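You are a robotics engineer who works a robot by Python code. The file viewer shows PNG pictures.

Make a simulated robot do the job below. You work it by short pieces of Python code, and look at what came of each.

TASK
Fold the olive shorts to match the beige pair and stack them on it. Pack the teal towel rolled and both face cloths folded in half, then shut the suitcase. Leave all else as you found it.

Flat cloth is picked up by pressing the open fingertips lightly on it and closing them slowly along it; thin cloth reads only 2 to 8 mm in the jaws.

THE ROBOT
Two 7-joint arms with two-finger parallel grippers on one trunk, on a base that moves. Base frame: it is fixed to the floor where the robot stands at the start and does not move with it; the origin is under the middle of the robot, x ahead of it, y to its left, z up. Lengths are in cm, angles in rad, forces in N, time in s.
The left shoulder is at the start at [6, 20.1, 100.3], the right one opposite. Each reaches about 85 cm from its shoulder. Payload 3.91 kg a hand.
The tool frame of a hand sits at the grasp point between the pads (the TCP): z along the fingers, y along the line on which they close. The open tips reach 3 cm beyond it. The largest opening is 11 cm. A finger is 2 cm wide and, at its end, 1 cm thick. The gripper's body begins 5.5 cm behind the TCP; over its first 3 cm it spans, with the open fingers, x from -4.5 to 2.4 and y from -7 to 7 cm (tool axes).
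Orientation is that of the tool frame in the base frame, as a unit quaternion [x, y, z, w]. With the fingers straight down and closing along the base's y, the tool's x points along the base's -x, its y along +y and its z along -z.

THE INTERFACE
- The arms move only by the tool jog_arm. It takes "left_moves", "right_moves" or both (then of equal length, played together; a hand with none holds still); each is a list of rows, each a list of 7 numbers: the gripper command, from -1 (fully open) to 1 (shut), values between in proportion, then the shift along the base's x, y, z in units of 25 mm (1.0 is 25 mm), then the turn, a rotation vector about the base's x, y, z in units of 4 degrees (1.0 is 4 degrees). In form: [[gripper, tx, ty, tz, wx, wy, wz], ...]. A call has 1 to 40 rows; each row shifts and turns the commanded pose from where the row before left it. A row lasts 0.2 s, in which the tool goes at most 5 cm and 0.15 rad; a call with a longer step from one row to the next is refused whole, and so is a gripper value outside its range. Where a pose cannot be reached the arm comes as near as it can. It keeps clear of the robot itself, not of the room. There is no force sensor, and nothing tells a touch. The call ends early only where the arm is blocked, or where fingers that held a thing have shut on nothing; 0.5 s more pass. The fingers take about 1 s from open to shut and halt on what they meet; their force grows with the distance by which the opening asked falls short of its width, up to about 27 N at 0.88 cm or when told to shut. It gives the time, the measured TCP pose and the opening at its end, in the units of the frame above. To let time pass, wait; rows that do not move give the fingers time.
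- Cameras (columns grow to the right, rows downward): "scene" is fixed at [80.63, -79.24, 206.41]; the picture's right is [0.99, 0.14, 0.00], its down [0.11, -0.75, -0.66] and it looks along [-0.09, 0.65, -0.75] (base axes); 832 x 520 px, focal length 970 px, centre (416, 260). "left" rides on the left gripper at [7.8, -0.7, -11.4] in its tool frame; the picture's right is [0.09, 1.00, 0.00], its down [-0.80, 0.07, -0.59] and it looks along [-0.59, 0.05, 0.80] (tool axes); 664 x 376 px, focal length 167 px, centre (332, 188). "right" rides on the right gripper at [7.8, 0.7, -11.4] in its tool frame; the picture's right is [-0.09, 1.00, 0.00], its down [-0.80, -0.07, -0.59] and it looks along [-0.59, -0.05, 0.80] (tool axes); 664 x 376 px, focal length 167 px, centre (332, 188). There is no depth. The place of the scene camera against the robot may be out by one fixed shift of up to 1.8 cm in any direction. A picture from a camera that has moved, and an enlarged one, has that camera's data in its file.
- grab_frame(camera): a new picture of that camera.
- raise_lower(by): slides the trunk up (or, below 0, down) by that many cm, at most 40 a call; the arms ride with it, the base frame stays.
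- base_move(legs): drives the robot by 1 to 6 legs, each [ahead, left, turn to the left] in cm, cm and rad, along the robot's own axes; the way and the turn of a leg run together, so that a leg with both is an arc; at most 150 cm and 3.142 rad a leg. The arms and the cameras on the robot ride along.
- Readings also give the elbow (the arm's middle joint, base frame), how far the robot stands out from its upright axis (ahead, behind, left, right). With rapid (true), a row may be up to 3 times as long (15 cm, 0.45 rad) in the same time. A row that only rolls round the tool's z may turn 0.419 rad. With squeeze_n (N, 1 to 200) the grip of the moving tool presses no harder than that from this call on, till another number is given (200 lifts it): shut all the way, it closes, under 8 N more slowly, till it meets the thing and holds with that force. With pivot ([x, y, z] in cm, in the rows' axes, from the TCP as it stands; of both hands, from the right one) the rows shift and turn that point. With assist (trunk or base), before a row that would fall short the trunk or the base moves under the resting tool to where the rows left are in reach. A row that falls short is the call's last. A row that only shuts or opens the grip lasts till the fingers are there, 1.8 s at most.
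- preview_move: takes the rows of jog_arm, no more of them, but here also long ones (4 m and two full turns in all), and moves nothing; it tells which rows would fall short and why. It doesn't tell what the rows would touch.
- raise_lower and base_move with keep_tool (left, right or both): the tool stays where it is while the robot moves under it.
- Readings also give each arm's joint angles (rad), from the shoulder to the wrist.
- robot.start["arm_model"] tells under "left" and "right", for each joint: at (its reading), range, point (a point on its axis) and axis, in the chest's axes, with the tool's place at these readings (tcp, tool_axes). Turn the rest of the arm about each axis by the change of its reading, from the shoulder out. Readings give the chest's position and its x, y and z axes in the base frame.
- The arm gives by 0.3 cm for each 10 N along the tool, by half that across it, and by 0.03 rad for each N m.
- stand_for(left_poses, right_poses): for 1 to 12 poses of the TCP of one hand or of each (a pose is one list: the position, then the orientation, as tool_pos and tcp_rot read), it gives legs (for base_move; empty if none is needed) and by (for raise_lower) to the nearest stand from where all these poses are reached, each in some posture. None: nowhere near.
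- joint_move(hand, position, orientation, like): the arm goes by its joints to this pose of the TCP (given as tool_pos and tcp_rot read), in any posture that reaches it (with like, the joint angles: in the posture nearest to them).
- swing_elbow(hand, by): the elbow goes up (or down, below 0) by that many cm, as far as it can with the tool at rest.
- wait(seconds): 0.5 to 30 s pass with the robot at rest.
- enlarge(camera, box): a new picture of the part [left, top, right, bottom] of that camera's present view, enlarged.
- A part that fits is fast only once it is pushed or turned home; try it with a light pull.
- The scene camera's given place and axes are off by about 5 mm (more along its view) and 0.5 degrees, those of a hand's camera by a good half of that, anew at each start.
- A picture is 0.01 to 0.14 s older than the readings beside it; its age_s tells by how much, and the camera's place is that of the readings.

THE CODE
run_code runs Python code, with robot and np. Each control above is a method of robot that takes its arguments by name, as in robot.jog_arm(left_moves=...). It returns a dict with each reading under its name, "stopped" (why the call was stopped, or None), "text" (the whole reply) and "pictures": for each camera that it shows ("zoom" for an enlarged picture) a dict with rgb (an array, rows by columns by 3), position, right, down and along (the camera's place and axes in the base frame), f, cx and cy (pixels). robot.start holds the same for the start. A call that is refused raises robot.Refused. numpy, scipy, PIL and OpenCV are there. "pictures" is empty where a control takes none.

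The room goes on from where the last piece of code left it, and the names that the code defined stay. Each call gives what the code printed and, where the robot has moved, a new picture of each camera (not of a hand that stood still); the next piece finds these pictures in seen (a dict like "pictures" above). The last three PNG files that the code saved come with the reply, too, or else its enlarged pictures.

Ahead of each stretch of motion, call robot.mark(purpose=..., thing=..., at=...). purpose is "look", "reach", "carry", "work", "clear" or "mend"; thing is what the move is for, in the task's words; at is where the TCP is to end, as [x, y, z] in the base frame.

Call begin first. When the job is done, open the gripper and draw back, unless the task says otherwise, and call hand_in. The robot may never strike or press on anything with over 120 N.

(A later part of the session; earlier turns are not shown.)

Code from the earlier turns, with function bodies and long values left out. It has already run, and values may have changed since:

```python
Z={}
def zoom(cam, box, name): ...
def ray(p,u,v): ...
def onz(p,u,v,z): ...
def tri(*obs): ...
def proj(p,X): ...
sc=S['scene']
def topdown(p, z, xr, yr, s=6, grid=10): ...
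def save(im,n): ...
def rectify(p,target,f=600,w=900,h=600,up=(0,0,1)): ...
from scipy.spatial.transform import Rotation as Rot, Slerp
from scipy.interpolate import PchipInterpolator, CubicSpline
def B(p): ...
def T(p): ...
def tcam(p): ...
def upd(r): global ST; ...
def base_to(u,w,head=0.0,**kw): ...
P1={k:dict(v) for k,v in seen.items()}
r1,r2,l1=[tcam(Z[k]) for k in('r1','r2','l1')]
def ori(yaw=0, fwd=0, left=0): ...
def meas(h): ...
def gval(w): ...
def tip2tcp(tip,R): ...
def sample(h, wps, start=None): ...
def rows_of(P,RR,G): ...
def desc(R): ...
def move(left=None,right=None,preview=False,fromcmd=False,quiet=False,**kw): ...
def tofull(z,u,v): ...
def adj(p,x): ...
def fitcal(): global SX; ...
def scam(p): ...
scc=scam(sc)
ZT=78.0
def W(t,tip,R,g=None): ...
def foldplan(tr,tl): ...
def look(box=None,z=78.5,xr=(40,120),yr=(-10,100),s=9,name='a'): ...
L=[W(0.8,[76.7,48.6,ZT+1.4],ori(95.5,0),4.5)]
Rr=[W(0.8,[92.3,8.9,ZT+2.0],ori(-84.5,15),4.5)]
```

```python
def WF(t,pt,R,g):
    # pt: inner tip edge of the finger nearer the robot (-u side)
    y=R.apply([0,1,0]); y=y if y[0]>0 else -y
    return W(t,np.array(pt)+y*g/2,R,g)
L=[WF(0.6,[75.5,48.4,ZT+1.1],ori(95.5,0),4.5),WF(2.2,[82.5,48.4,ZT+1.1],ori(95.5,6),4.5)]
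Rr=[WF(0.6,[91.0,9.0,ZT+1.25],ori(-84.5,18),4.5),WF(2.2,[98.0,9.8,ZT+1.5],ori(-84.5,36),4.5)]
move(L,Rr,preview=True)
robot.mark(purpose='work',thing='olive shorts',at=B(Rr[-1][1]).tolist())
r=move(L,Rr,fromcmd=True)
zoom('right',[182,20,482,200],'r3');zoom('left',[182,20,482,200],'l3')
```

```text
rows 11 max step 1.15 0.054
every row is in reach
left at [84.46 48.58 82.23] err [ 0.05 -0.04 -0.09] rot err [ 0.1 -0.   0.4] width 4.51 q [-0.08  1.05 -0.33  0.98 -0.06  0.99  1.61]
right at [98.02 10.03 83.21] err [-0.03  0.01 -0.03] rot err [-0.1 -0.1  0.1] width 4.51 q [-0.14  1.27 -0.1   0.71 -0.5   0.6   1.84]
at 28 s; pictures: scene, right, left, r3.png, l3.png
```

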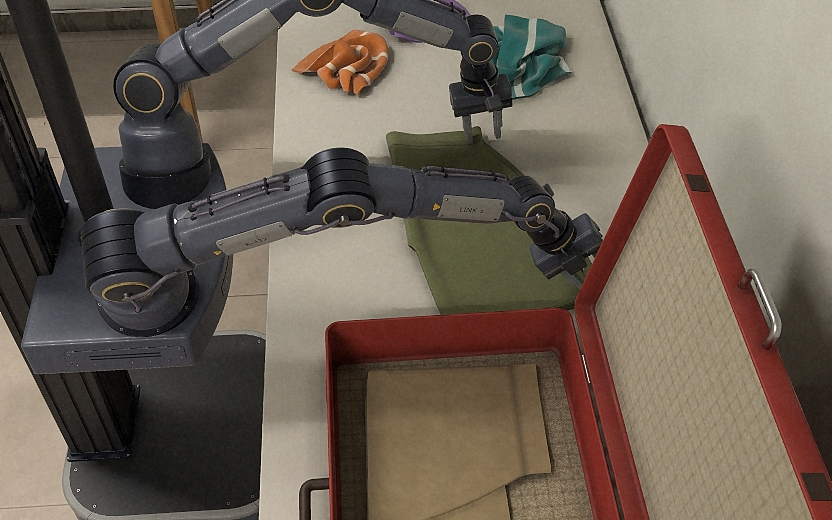

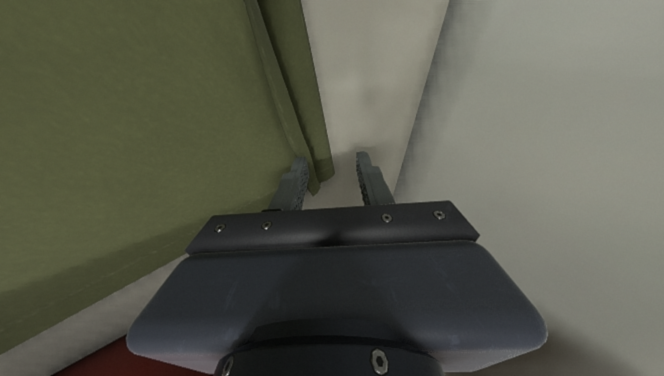

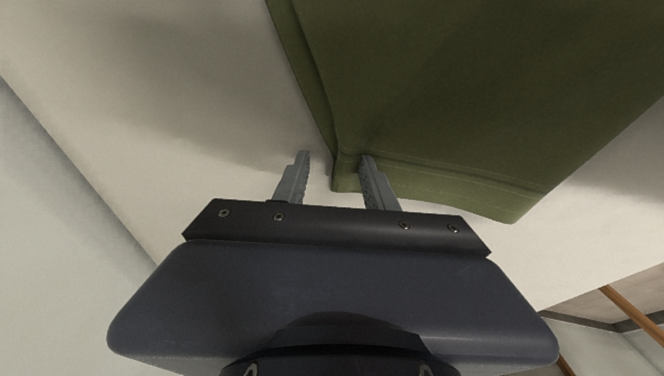

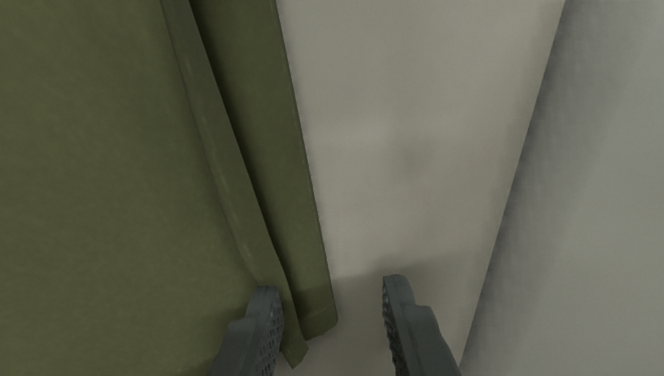

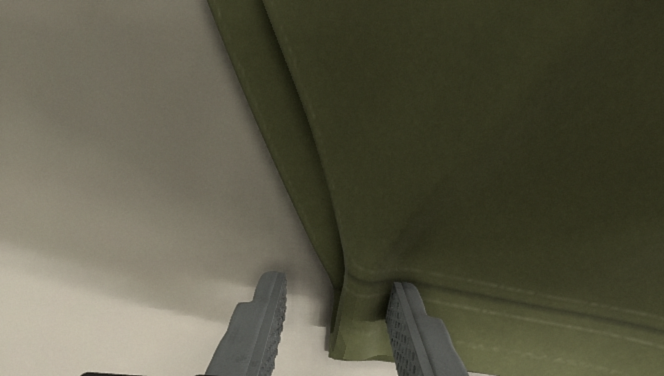

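```python
L=[WF(0.8,[82.8,48.4,ZT+2.8],ori(95.5,6),4.5),WF(1.4,[82.5,48.4,ZT+5],ori(95.5,6),4.5)]
Rr=[WF(0.8,[100.3,10.0,ZT+2.4],ori(-84.5,42),4.5),WF(1.4,[100.5,10.0,ZT+5],ori(-84.5,42),4.5)]
robot.mark(purpose='clear',thing='olive shorts',at=B([98,10,95]).tolist())
r=move(L,Rr,fromcmd=True)
r=upd(robot.raise_lower(by=9));print(r['text'])
zoom('right',[182,20,482,200],'r3');zoom('left',[182,20,482,200],'l3')
p=look([340,60,660,330],xr=(55,110),yr=(0,65),s=14)
```

```text
left at [84.48 48.58 86.21] err [ 0.07 -0.03 -0.01] rot err [ 0.2 -0.1  0.2] width 4.5 q [-0.1   0.99 -0.34  0.96 -0.07  1.07  1.61]
right at [100.23  10.19  86.72] err [ 0.07 -0.03 -0.01] rot err [-0.2 -0.   0.1] width 4.51 q [-0.16  1.27 -0.12  0.66 -0.51  0.55  1.85]
time_s: 31.6
left_tool_pos: [72.18, 65.51, 95.08]
left_tcp_rot: [0.808, -0.587, 0.034, -0.041]
left_gripper_width: 4.5
left_joint angles: [-0.089, 0.99, -0.309, 0.969, -0.098, 1.07, 1.623]
left_elbow: [41.8, 57.4, 127.6]
right_tool_pos: [95.77, 31.33, 95.62]
right_tcp_rot: [0.549, 0.755, 0.267, 0.24]
right_gripper_width: 4.51
right_joint angles: [-0.154, 1.267, -0.108, 0.665, -0.529, 0.555, 1.861]
right_elbow: [54.9, 16.1, 120.5]
trunk travel left (down, up): [-53.7, 5.3]
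robot x, y, heading: [13.61, 26.11, 0.216]
stands out: [86.0, 29.0, 30.0, 29.0]
chest position: [14.14, 26.49, 109.31]
chest axes: [[0.976, 0.2178, -0.0034], [-0.2178, 0.976, -0.0003], [0.0033, 0.001, 1.0]]
at 32 s; pictures: scene, right, left, l3.png, s3.png, a.png
```

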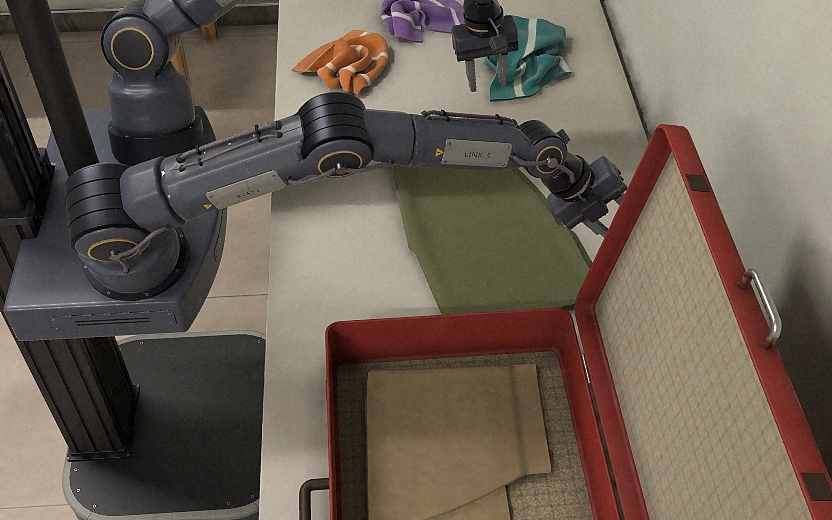

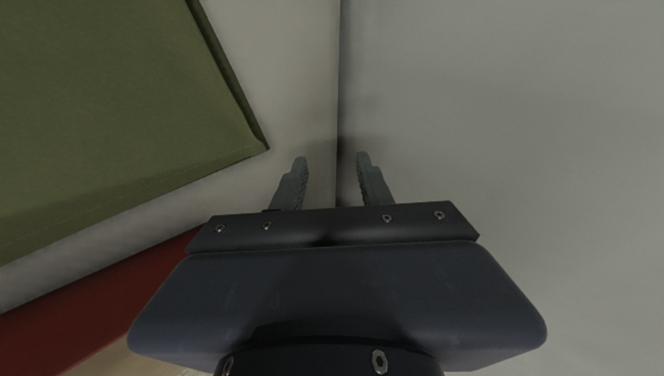

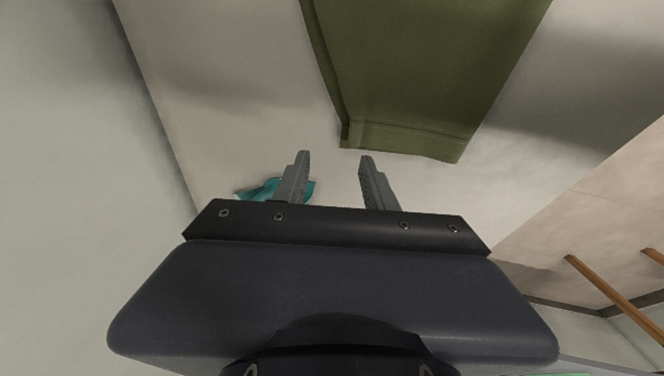

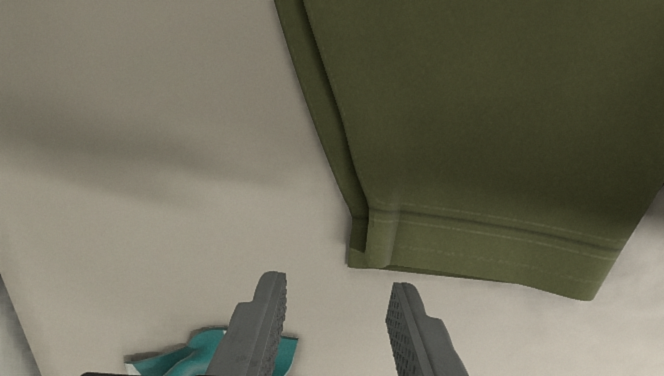

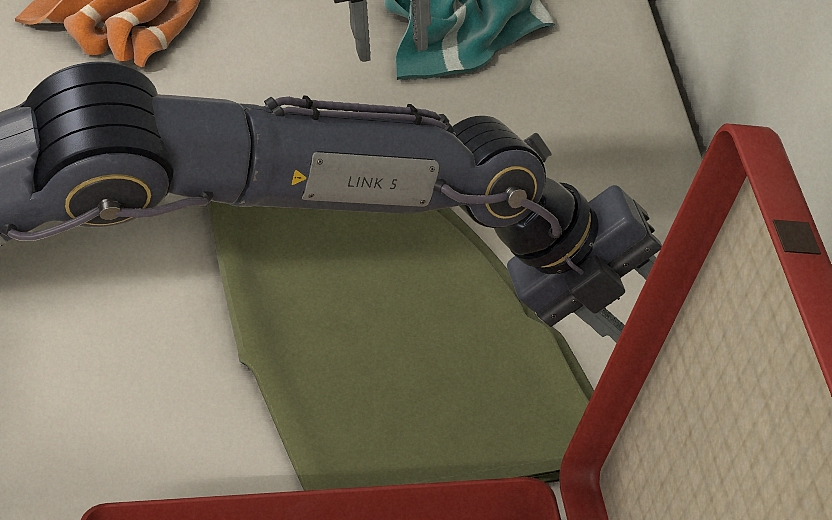

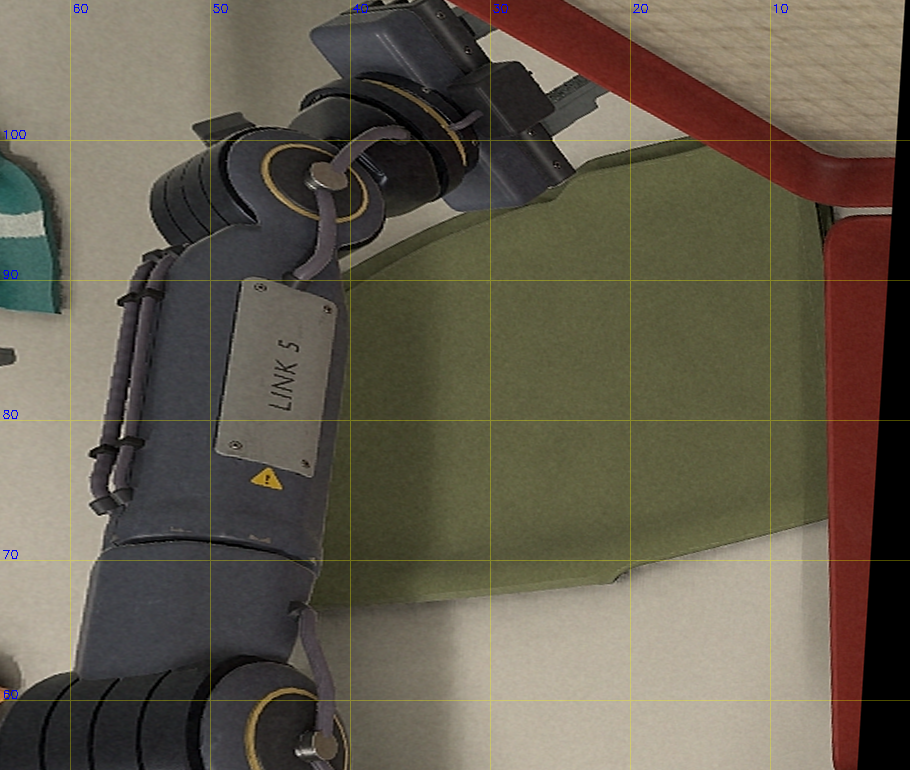

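```python
robot.mark(purpose='reach',thing='olive shorts',at=B([91.8,27.3,81.5]).tolist())
r=base_to(28,10,keep_tool='both')
print(r['text'])
RL=ori(5.3);RR_=Rot.from_euler('z',5.3,degrees=True)*ori(0,20)
L=[W(3.6,[70.8,25.3,ZT+8],RL,7.5)]
Rr=[W(3.6,[91.3,27.25,ZT+8],RR_,7.5)]
move(L,Rr,preview=True)
```

```text
base [28.53  9.86] 0.004 stopped None
time_s: 35.2
left_tool_pos: [72.24, 65.44, 95.11]
left_tcp_rot: [0.807, -0.587, 0.035, -0.04]
left_gripper_width: 4.5
left_joint angles: [0.103, 0.728, -0.326, 1.312, -0.101, 0.908, 1.375]
left_elbow: [46.5, 52.3, 132.2]
right_tool_pos: [95.76, 31.22, 95.68]
right_tcp_rot: [0.55, 0.754, 0.267, 0.24]
right_gripper_width: 4.51
right_joint angles: [-0.557, 1.182, -0.41, 1.091, -0.56, 0.394, 2.311]
right_elbow: [59.2, 14.2, 127.1]
trunk travel left (down, up): [-53.7, 5.3]
robot x, y, heading: [25.77, 15.72, 0.219]
stands out: [76.0, 29.0, 43.0, 30.0]
chest position: [25.74, 16.12, 109.31]
chest axes: [[0.9764, 0.2162, -0.0029], [-0.2162, 0.9764, -0.0008], [0.0026, 0.0014, 1.0]]
rows 18 max step 2.3 0.132
every row is in reach
at 35 s; pictures: scene
```

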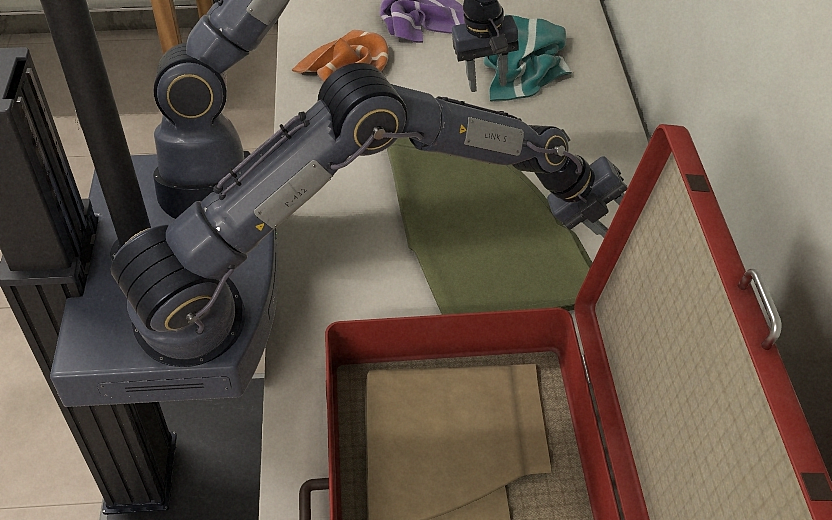

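```python
Rz=lambda a: Rot.from_euler('z',a,degrees=True)
RL=Rz(5.3)*ori(0,10);RR_=Rz(5.3)*ori(0,17)
L=[W(3.6,[70.8,25.3,ZT+7],RL,7.5)]
Rr=[W(3.6,[91.8,27.25,ZT+7],RR_,7.5)]
r=move(L,Rr)
pl=tcam(seen['left']) 
pl=tcam(robot.grab_frame(camera='left')['pictures']['left']);pr=tcam(robot.grab_frame(camera='right')['pictures']['right'])
save(topdown(pl,78.8,(55,110),(0,65),14,5),'a');save(topdown(pr,78.8,(55,110),(0,65),14,5),'b')
```

```text
left at [70.22 25.17 87.99] err [-0.06 -0.08  0.04] rot err [-0.1  0.1 -0.1] width 7.5 q [-0.38  0.7  -0.27  2.09 -0.71  0.33  0.9 ]
right at [90.91 27.05 87.93] err [-0.01 -0.12  0.06] rot err [ 0.1  0.2 -0.1] width 7.33 q [-0.54  1.52  0.15  0.59 -0.68  1.04  0.76]
at 40 s; pictures: scene, right, left, a.png, b.png
```

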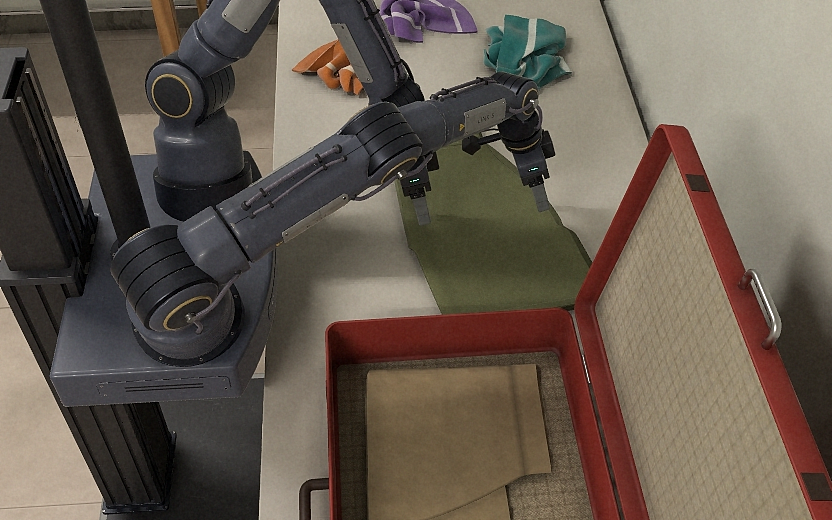

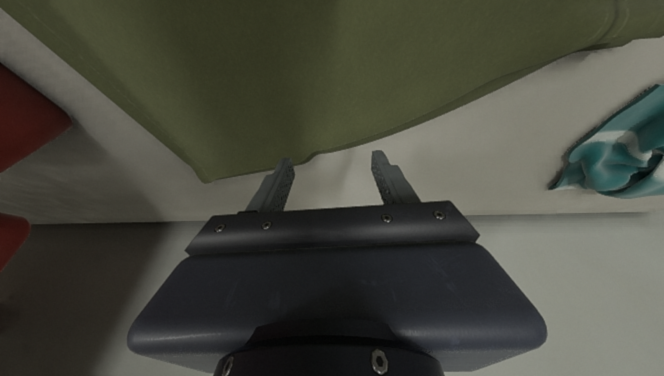

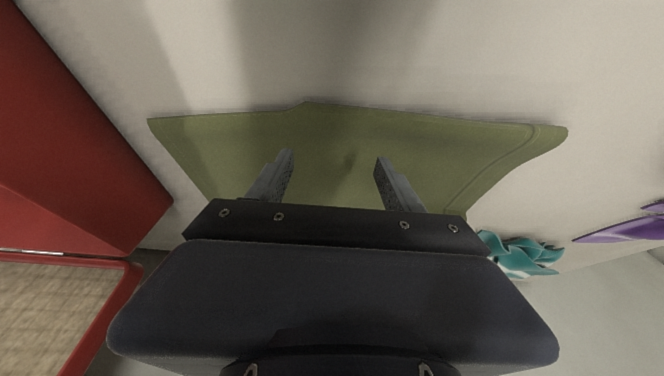

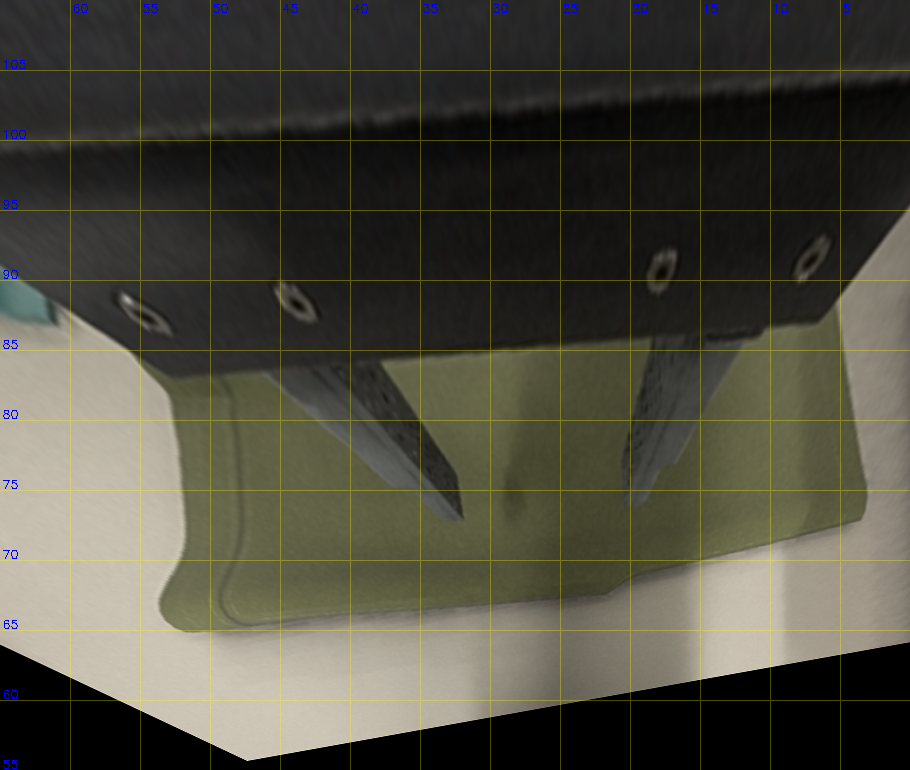

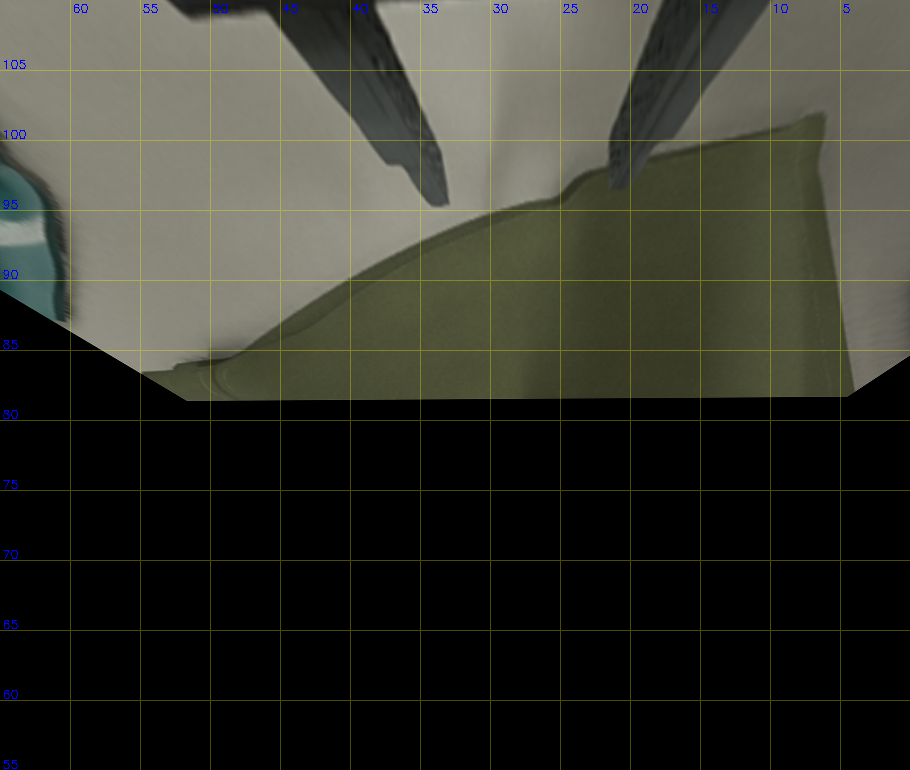

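```python
r=move([W(1.6,[70.6,25.4,78.45],RL,7.5)],[W(1.6,[91.8,27.35,78.55],RR_,7.5)])
zoom('right',[232,90,432,200],'r3');zoom('left',[232,90,432,200],'l3')
```

```text
left at [70.16 25.32 81.65] err [ 0.08 -0.03  0.25] rot err [-0.1  0.  -0.1] width 7.5 q [-0.42  0.93 -0.4   2.06 -0.74  0.1   0.98]
right at [90.92 27.28 81.6 ] err [-0.    0.01  0.18] rot err [ 0.  -0.2 -0. ] width 7.33 q [-0.52  1.65  0.13  0.52 -0.69  0.96  0.77]
at 42 s; pictures: scene, right, left, r3.png, l3.png
```

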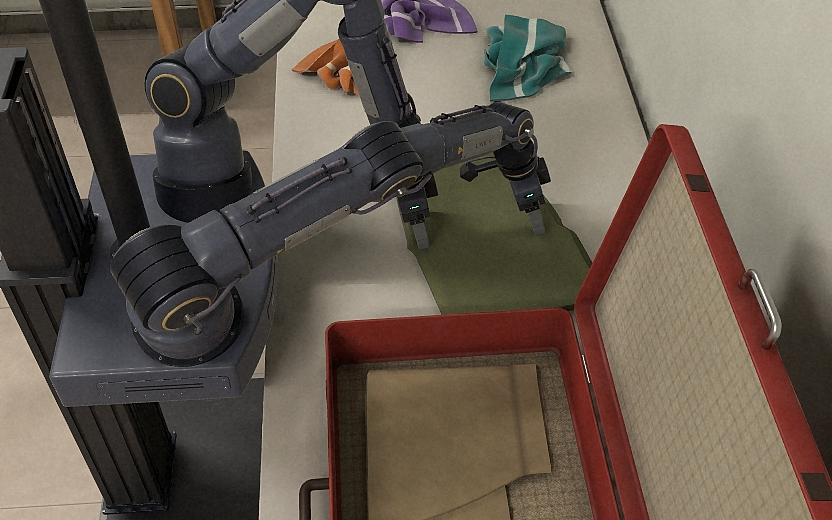

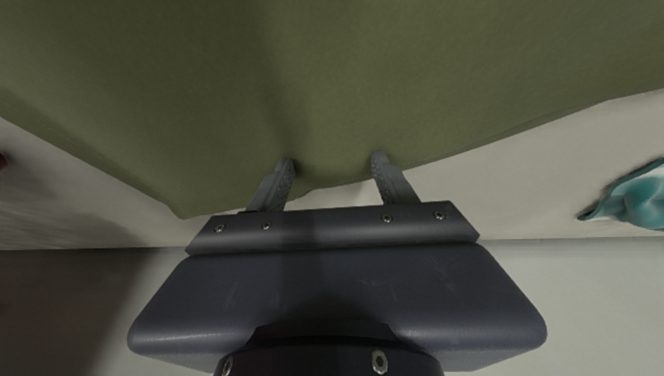

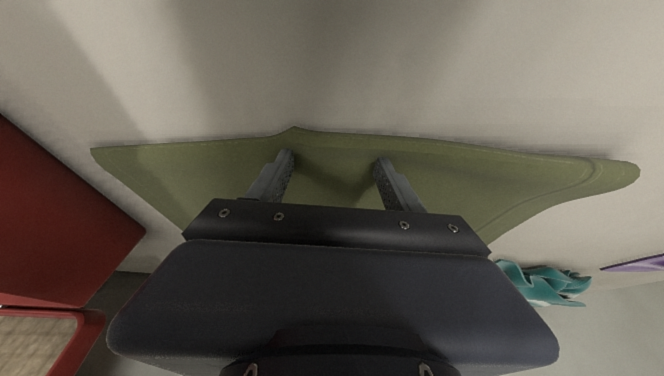

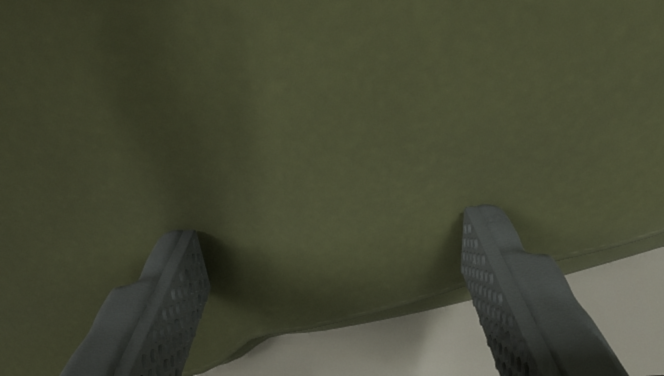

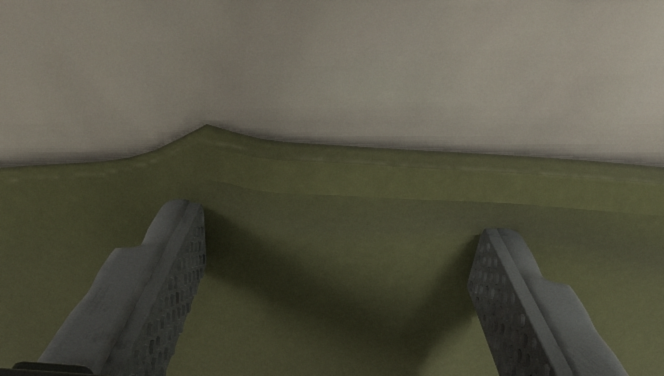

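```python
robot.mark(purpose='work',thing='olive shorts',at=B([81,26,81.5]).tolist())
r=move([(2.0,None,None,2.0),(2.2,None,None,0),(2.8,None,None,0)],[(2.0,None,None,2.0),(2.2,None,None,0),(2.8,None,None,0)],fromcmd=True)
zoom('right',[232,90,432,200],'r3');zoom('left',[232,90,432,200],'l3');zoom('scene',[380,150,620,320],'s3')
```

```text
left at [70.17 25.35 81.62] err [0.09 0.   0.22] rot err [ 0.  -0.6  0.3] width 1.02 q [-0.44  0.94 -0.42  2.07 -0.73  0.08  0.99]
right at [90.89 27.38 81.79] err [-0.03  0.11  0.37] rot err [ 0.4 -0.   0. ] width 0.98 q [-0.52  1.65  0.13  0.52 -0.68  0.97  0.76]
at 49 s; pictures: scene, right, left, r3.png, l3.png, s3.png
```

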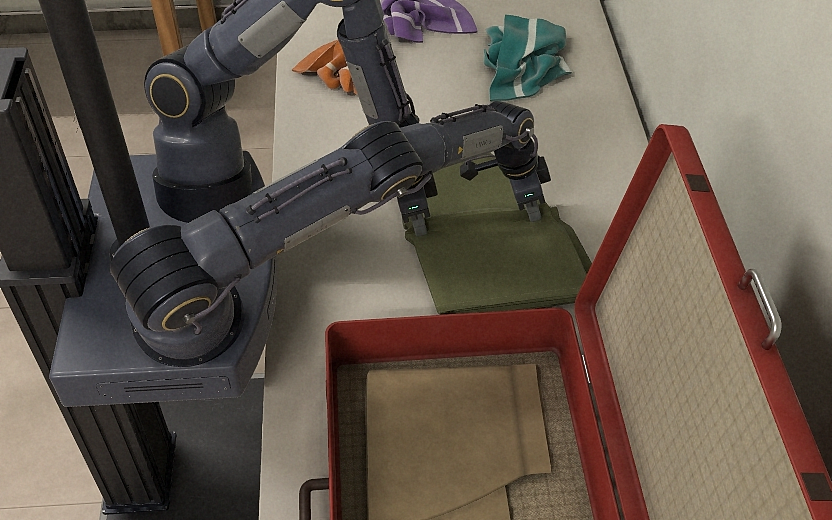

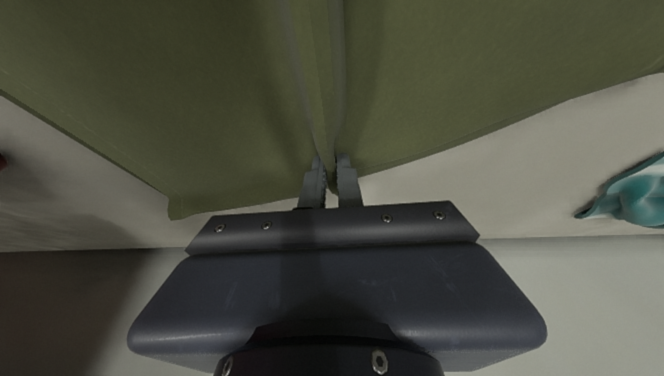

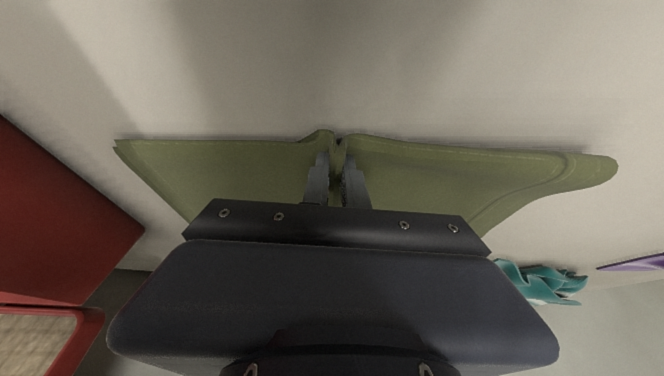

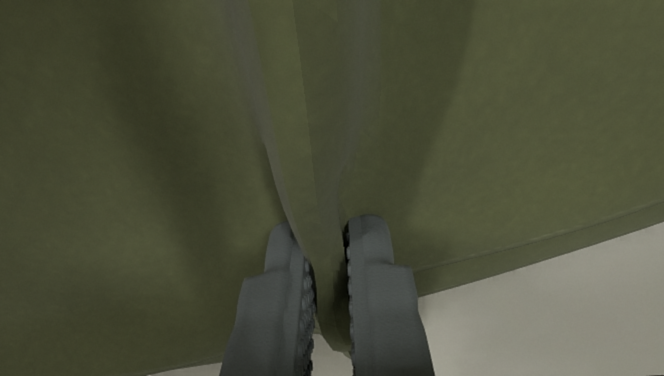

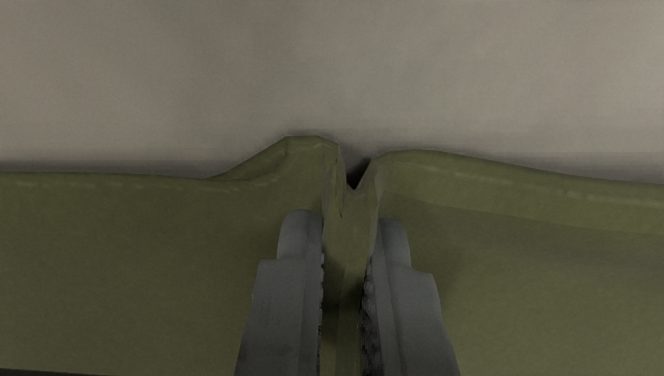

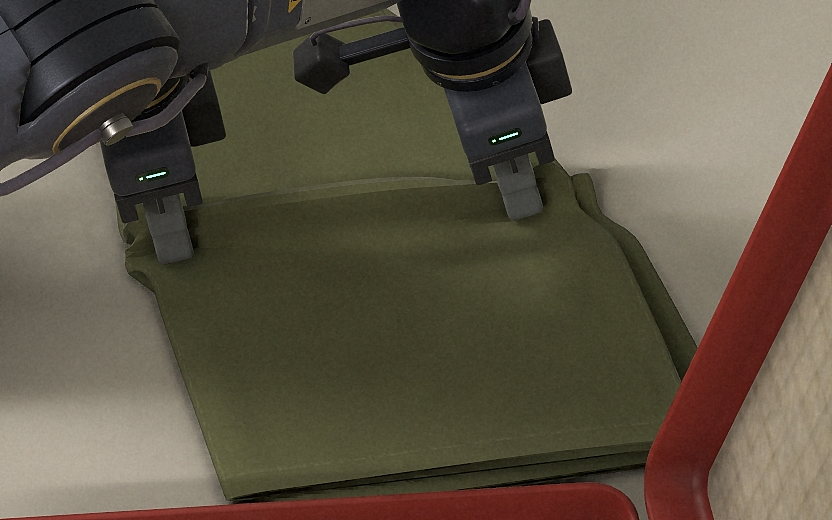

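```python
robot.mark(purpose='carry',thing='olive shorts',at=B([70,-20,84]).tolist())
r=move([W(1.4,[70.4,25.4,88],RL)],[W(1.4,[91.6,27.35,88.1],RR_)],fromcmd=True)
zoom('right',[182,40,482,210],'r3');zoom('left',[182,60,482,210],'l3');zoom('scene',[380,120,620,320],'s3')
```

```text
left at [69.91 25.37 90.98] err [0.03 0.02 0.03] rot err [ 0.  -0.4  0.2] width 0.96 q [-0.37  0.6  -0.22  2.1  -0.7   0.42  0.9 ]
right at [90.66 27.29 90.9 ] err [-0.07  0.02 -0.07] rot err [ 0.1  0.2 -0.1] width 0.78 q [-0.55  1.47  0.18  0.6  -0.7   1.09  0.76]
at 51 s; pictures: scene, right, left, r3.png, l3.png, s3.png
```

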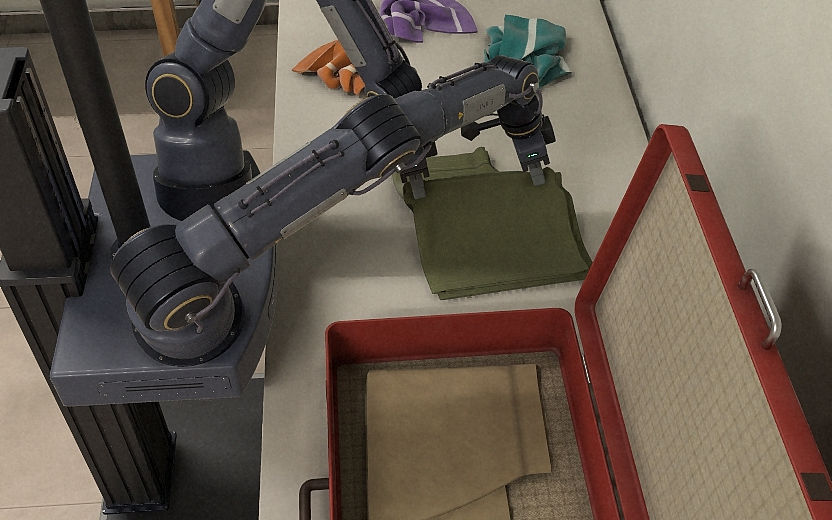

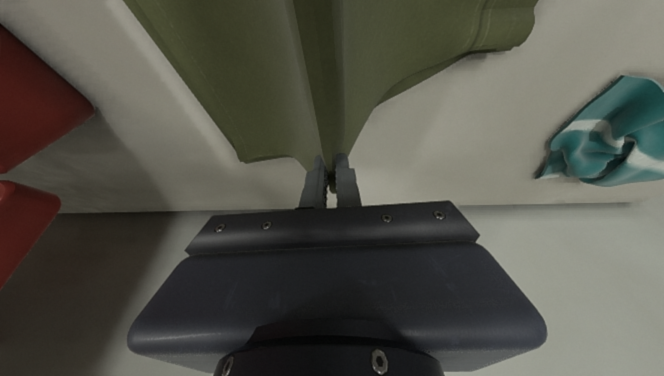

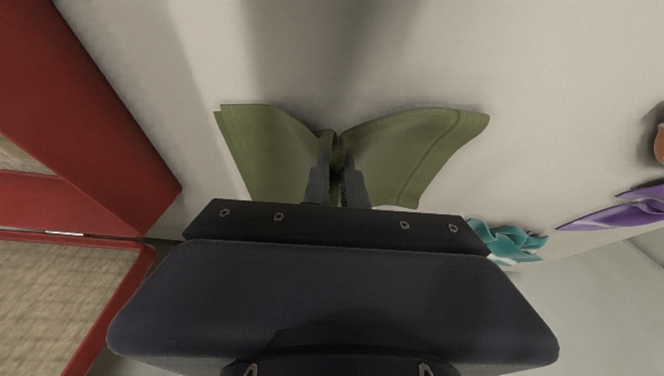

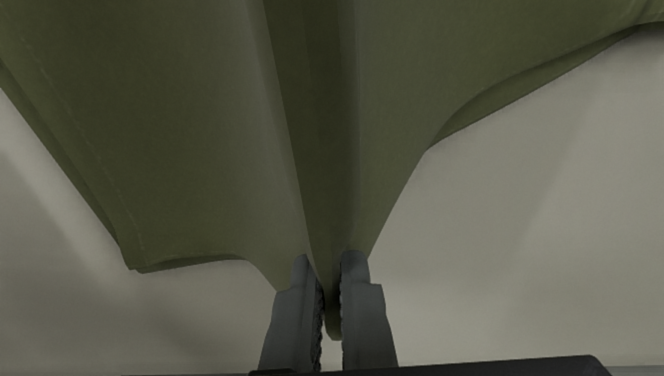

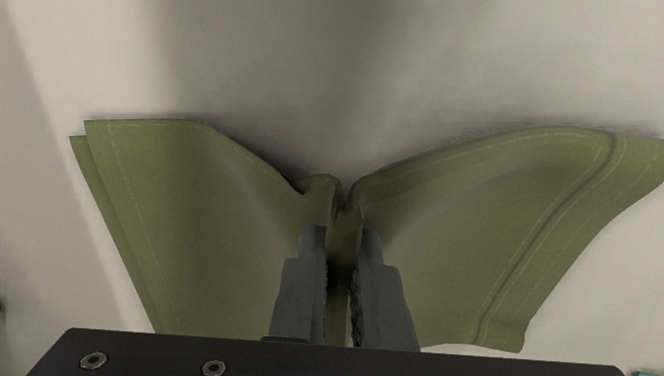

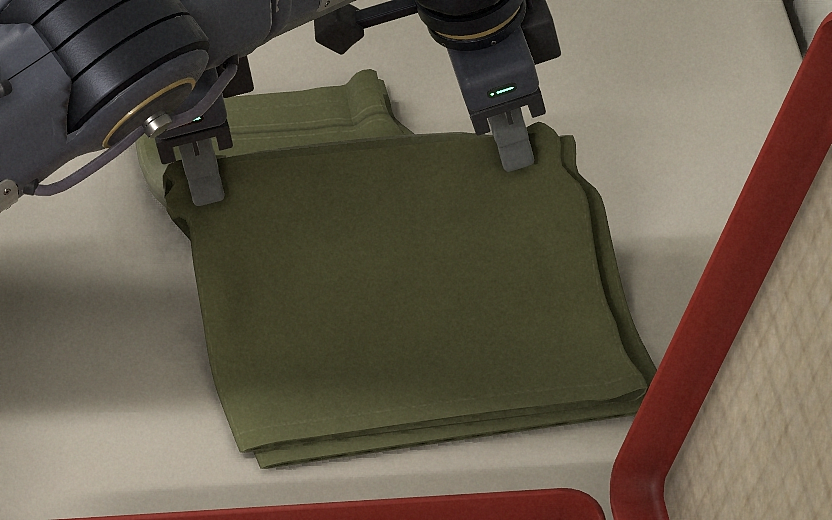

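```python
print('beige FL',tri((r1,457,67),(scc,367.5,371)))
print('beige BL',tri((r1,485,308),(scc,535.5,364.5)))
print('beige BR',tri((r1,328,315),(scc,551,472.5)))
print('beige FR',onz(r1,163,81,79.8))
pR1=tcam(P1['right']);pL1=tcam(P1['left'])
print('rim FL',tri((r1,486,8),(scc,328,324),(pL1,165,48)))
def onw(p,u,v,w):
    o,d=ray(p,u,v); return o+d*(w-o[1])/d[1]
for n,(u,v) in dict(rimL1=(345,321.5),rimL2=(555,308.5),lid_low_in=(577,300),lid_top_in=(658,128),lid_top_out=(686,126)).items():
    print(n,onw(scc,u,v,-2.3),onw(scc,u,v,-3.3))
print('hinge',tri((scc,585,368),(pL1,55,179.5)))
print('handle lid', [onw(scc,u,v,w) for (u,v,w) in((752,272,-28),(777,336,-41),(745,283,-28),(766,344,-41))])
zoom('scene',[640,110,832,380],'s3')
```

```text
beige FL (array([60.17, -5.22, 79.2 ]), [0.02, 0.02])
beige BL (array([86.94, -5.53, 78.97]), [0.08, 0.08])
beige BR (array([ 86.45, -24.65,  78.76]), [0.01, 0.01])
beige FR [ 58.99 -32.22  79.8 ]
rim FL (array([54.4 , -1.44, 86.72]), [0.53, 0.14, 0.54])
rimL1 [57.14 -2.3  88.46] [57.18 -3.3  89.74]
rimL2 [89.5  -2.3  89.14] [89.19 -3.3  90.41]
lid_low_in [92.69 -2.3  90.97] [92.34 -3.3  92.23]
lid_top_in [ 98.53  -2.3  125.11] [ 98.12  -3.3  126.  ]
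lid_top_out [102.11  -2.3  125.26] [101.66  -3.3  126.14]
hinge (array([ 84.3 , -25.47, 103.78]), [3.88, 3.88])
handle lid [array([102.52, -28.  , 126.63]), array([ 99.38, -41.  , 132.63]), array([102.24, -28.  , 124.8 ]), array([ 98.66, -41.  , 131.42])]
at 51 s; pictures: s3.png
```

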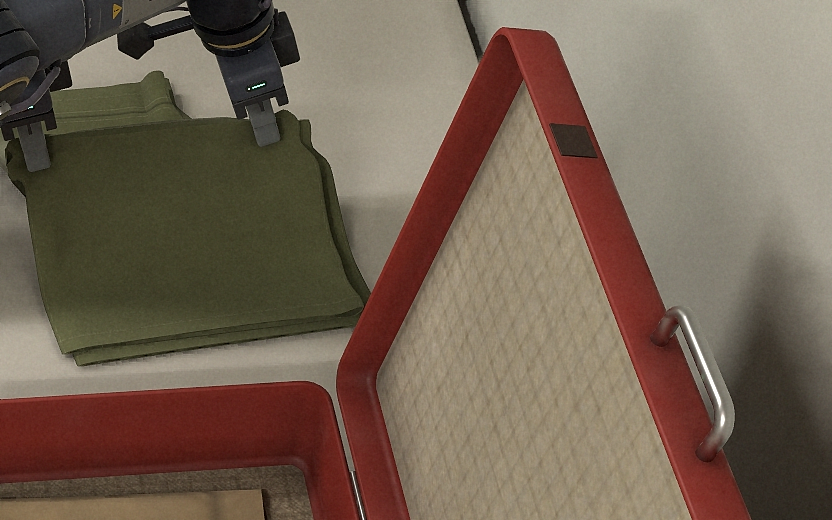

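```python
from scipy.interpolate import CubicHermiteSpline
def curve(knots):
    ts=np.array([k[0] for k in knots],float);y=np.array([k[1:] for k in knots],float)
    d=PchipInterpolator(ts,y).derivative()(ts) if len(ts)>2 else np.zeros_like(y)
    d[0]=0;d[-1]=0
    tt=np.arange(1,int(round(ts[-1]/0.2))+1)*0.2
    return tt,CubicHermiteSpline(ts,y,d)(np.minimum(tt,ts[-1]))
def shorts_pair(knots):
    tt,Y=curve(knots);L=[];Rr=[]
    for t,(u,w,z,phi,tau) in zip(tt,Y):
        e=Rz(phi).apply([10.65,0,0]);C=np.array([u,w,z]);Q=Rz(phi)*Rot.from_euler('x',tau,degrees=True)
        L.append(W(t,C-e,Q*ori(0,10)));Rr.append(W(t,C+e,Q*ori(0,17)))
    return L,Rr
K1=[(0,81,26.4,88,5.3,0),(1.6,79,25,104,-2,0),(3.0,77,17,115,-38,8),(4.6,78,-6,116,-80,16),(5.6,82,-18,113.5,-91.5,20),(6.6,86.5,-19.05,106,-91.5,20)]
L,Rr=shorts_pair(K1);move(L,Rr,preview=True)
```

```text
rows 33 max step 3.77 0.113
every row is in reach
at 51 s; pictures: scene
```

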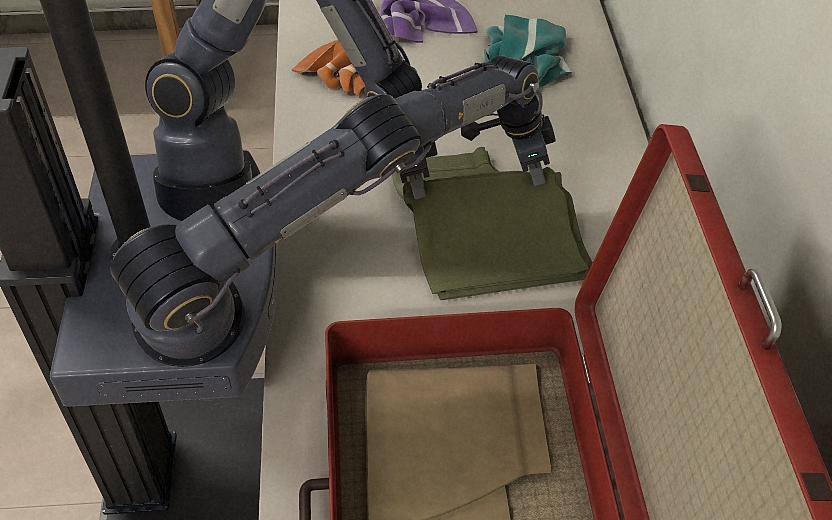

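```python
r=move(L,Rr,fromcmd=True)
zoom('scene',[330,200,700,520],'s3')
```

```text
left at [ 85.85  -8.03 108.76] err [ 0.07 -0.18 -0.02] rot err [-0.2  0.1  0.2] width 0.78 q [-0.62  1.08  0.25  0.84 -0.61  1.13 -0.72]
right at [ 85.28 -28.92 108.62] err [ 0.02 -0.13 -0.08] rot err [-0.3  0.2  0.1] width 0.75 q [-0.07  0.46 -0.29  1.42 -0.59  0.88  1.72]
at 59 s; pictures: scene, right, left, s3.png
```

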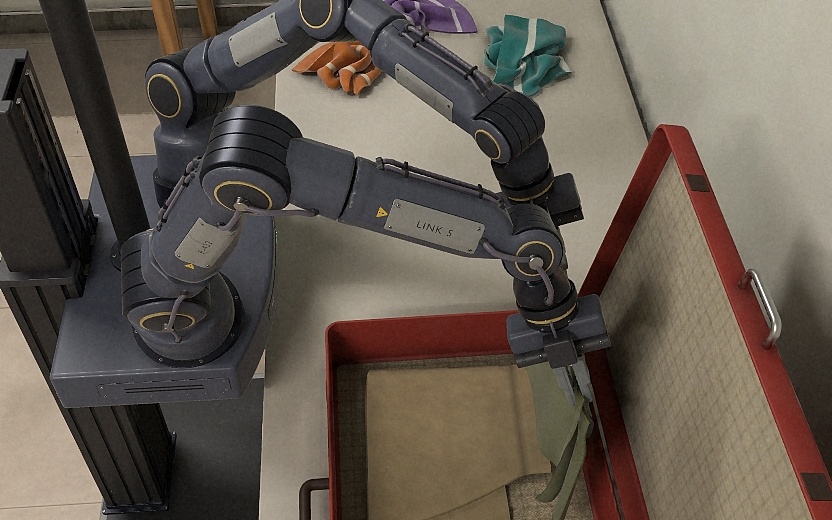

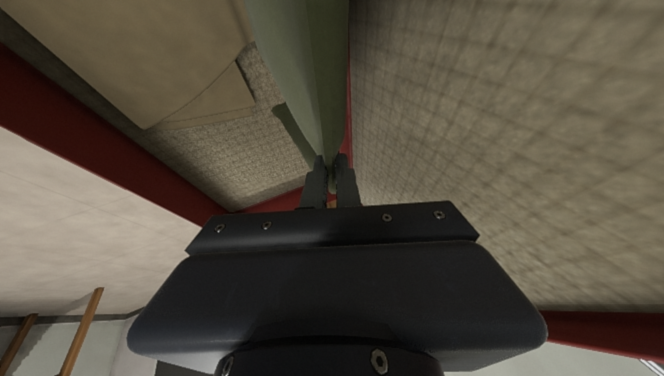

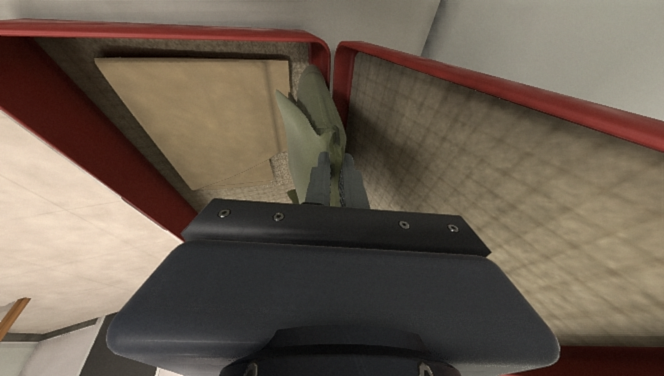

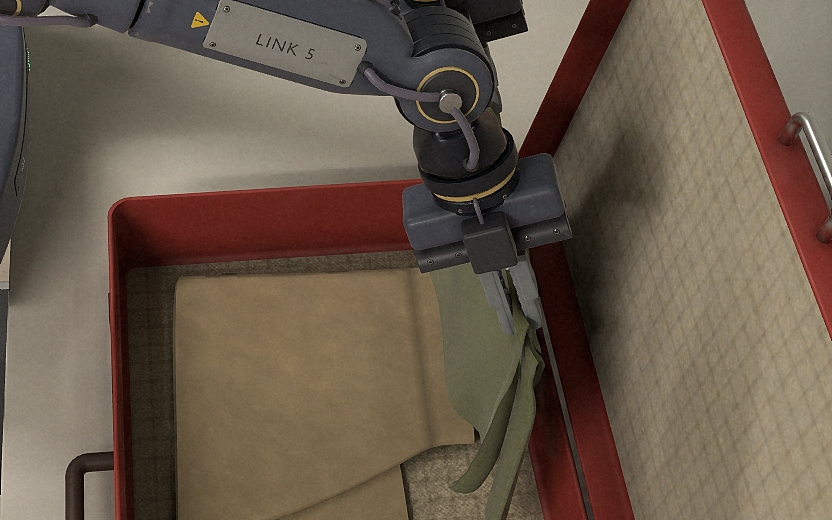

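```python
zoom('left',[230,30,400,160],'l3');zoom('right',[200,0,400,160],'r3');zoom('scene',[500,380,640,520],'s3')
l3=tcam(Z['l3']);r3=tcam(Z['r3']);s3=scam(Z['s3'])
pl=tcam(seen['left']);pr=tcam(seen['right'])
print('beige FL',tri((pl,96,59),(r1,457,67),(scc,367.5,371)),'BL',tri((pl,289,60.5),(r1,485,308),(scc,535.5,364.5)))
print('FR',tri((pl,192,190),(r1,163,81),(pr,143,129)))
print('hem outer',tri((pr,273,110),(scam(sc),537,498)))
```

```text
beige FL (array([60.22, -5.24, 79.1 ]), [0.11, 0.05, 0.08]) BL (array([87.17, -5.42, 78.72]), [0.24, 0.22, 0.15])
FR (array([ 59.11, -32.71,  79.04]), [0.02, 0.04, 0.04])
hem outer (array([ 82.38, -32.54,  86.46]), [0.03, 0.03])
at 60 s; pictures: l3.png, r3.png, s3.png
```

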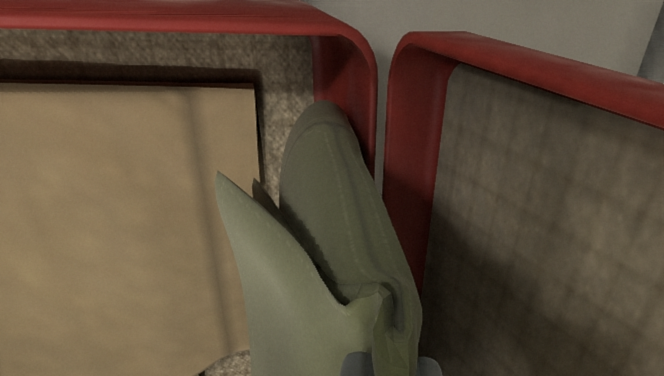

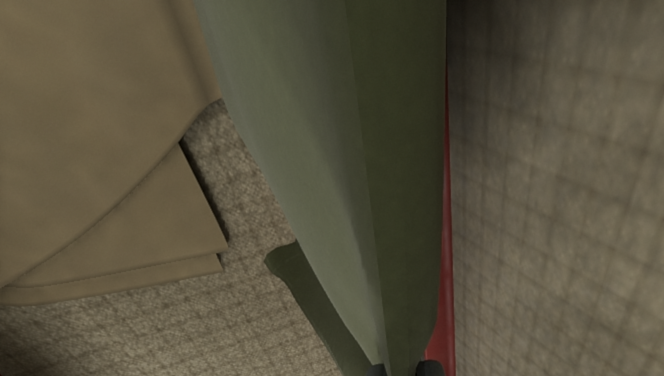

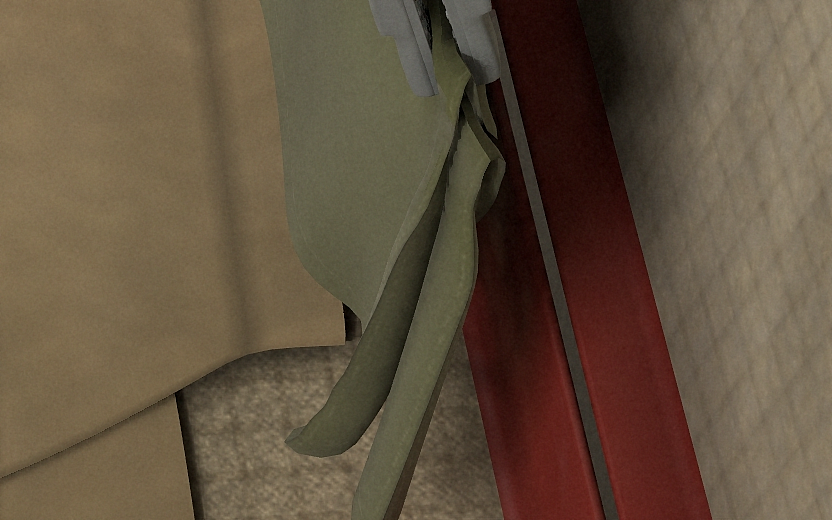

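```python
K2=[(0,86.5,-19.05,106,-91.5,20),(0.8,86,-19.05,102,-91.5,20),(1.4,83.7,-19.05,98.9,-91.5,20),(2.1,78,-19.05,96.2,-91.5,19),(3.0,72,-19.05,92.3,-91.5,17)]
L,Rr=shorts_pair(K2)
r=move(L,Rr,fromcmd=True)
zoom('left',[230,20,480,180],'l3');zoom('scene',[380,330,640,520],'s3')
```

```text
left at [71.45 -8.02 95.15] err [ 0.03 -0.16  0.02] rot err [-0.3 -0.1  0.2] width 0.78 q [-0.76  0.99  0.11  1.54 -0.72  0.64 -0.27]
right at [ 70.91 -28.9   95.02] err [ 0.   -0.11 -0.02] rot err [-0.5 -0.2  0.3] width 0.75 q [-0.17  0.4  -0.6   2.06 -0.93  0.35  2.09]
at 64 s; pictures: scene, right, left, l3.png, s3.png
```

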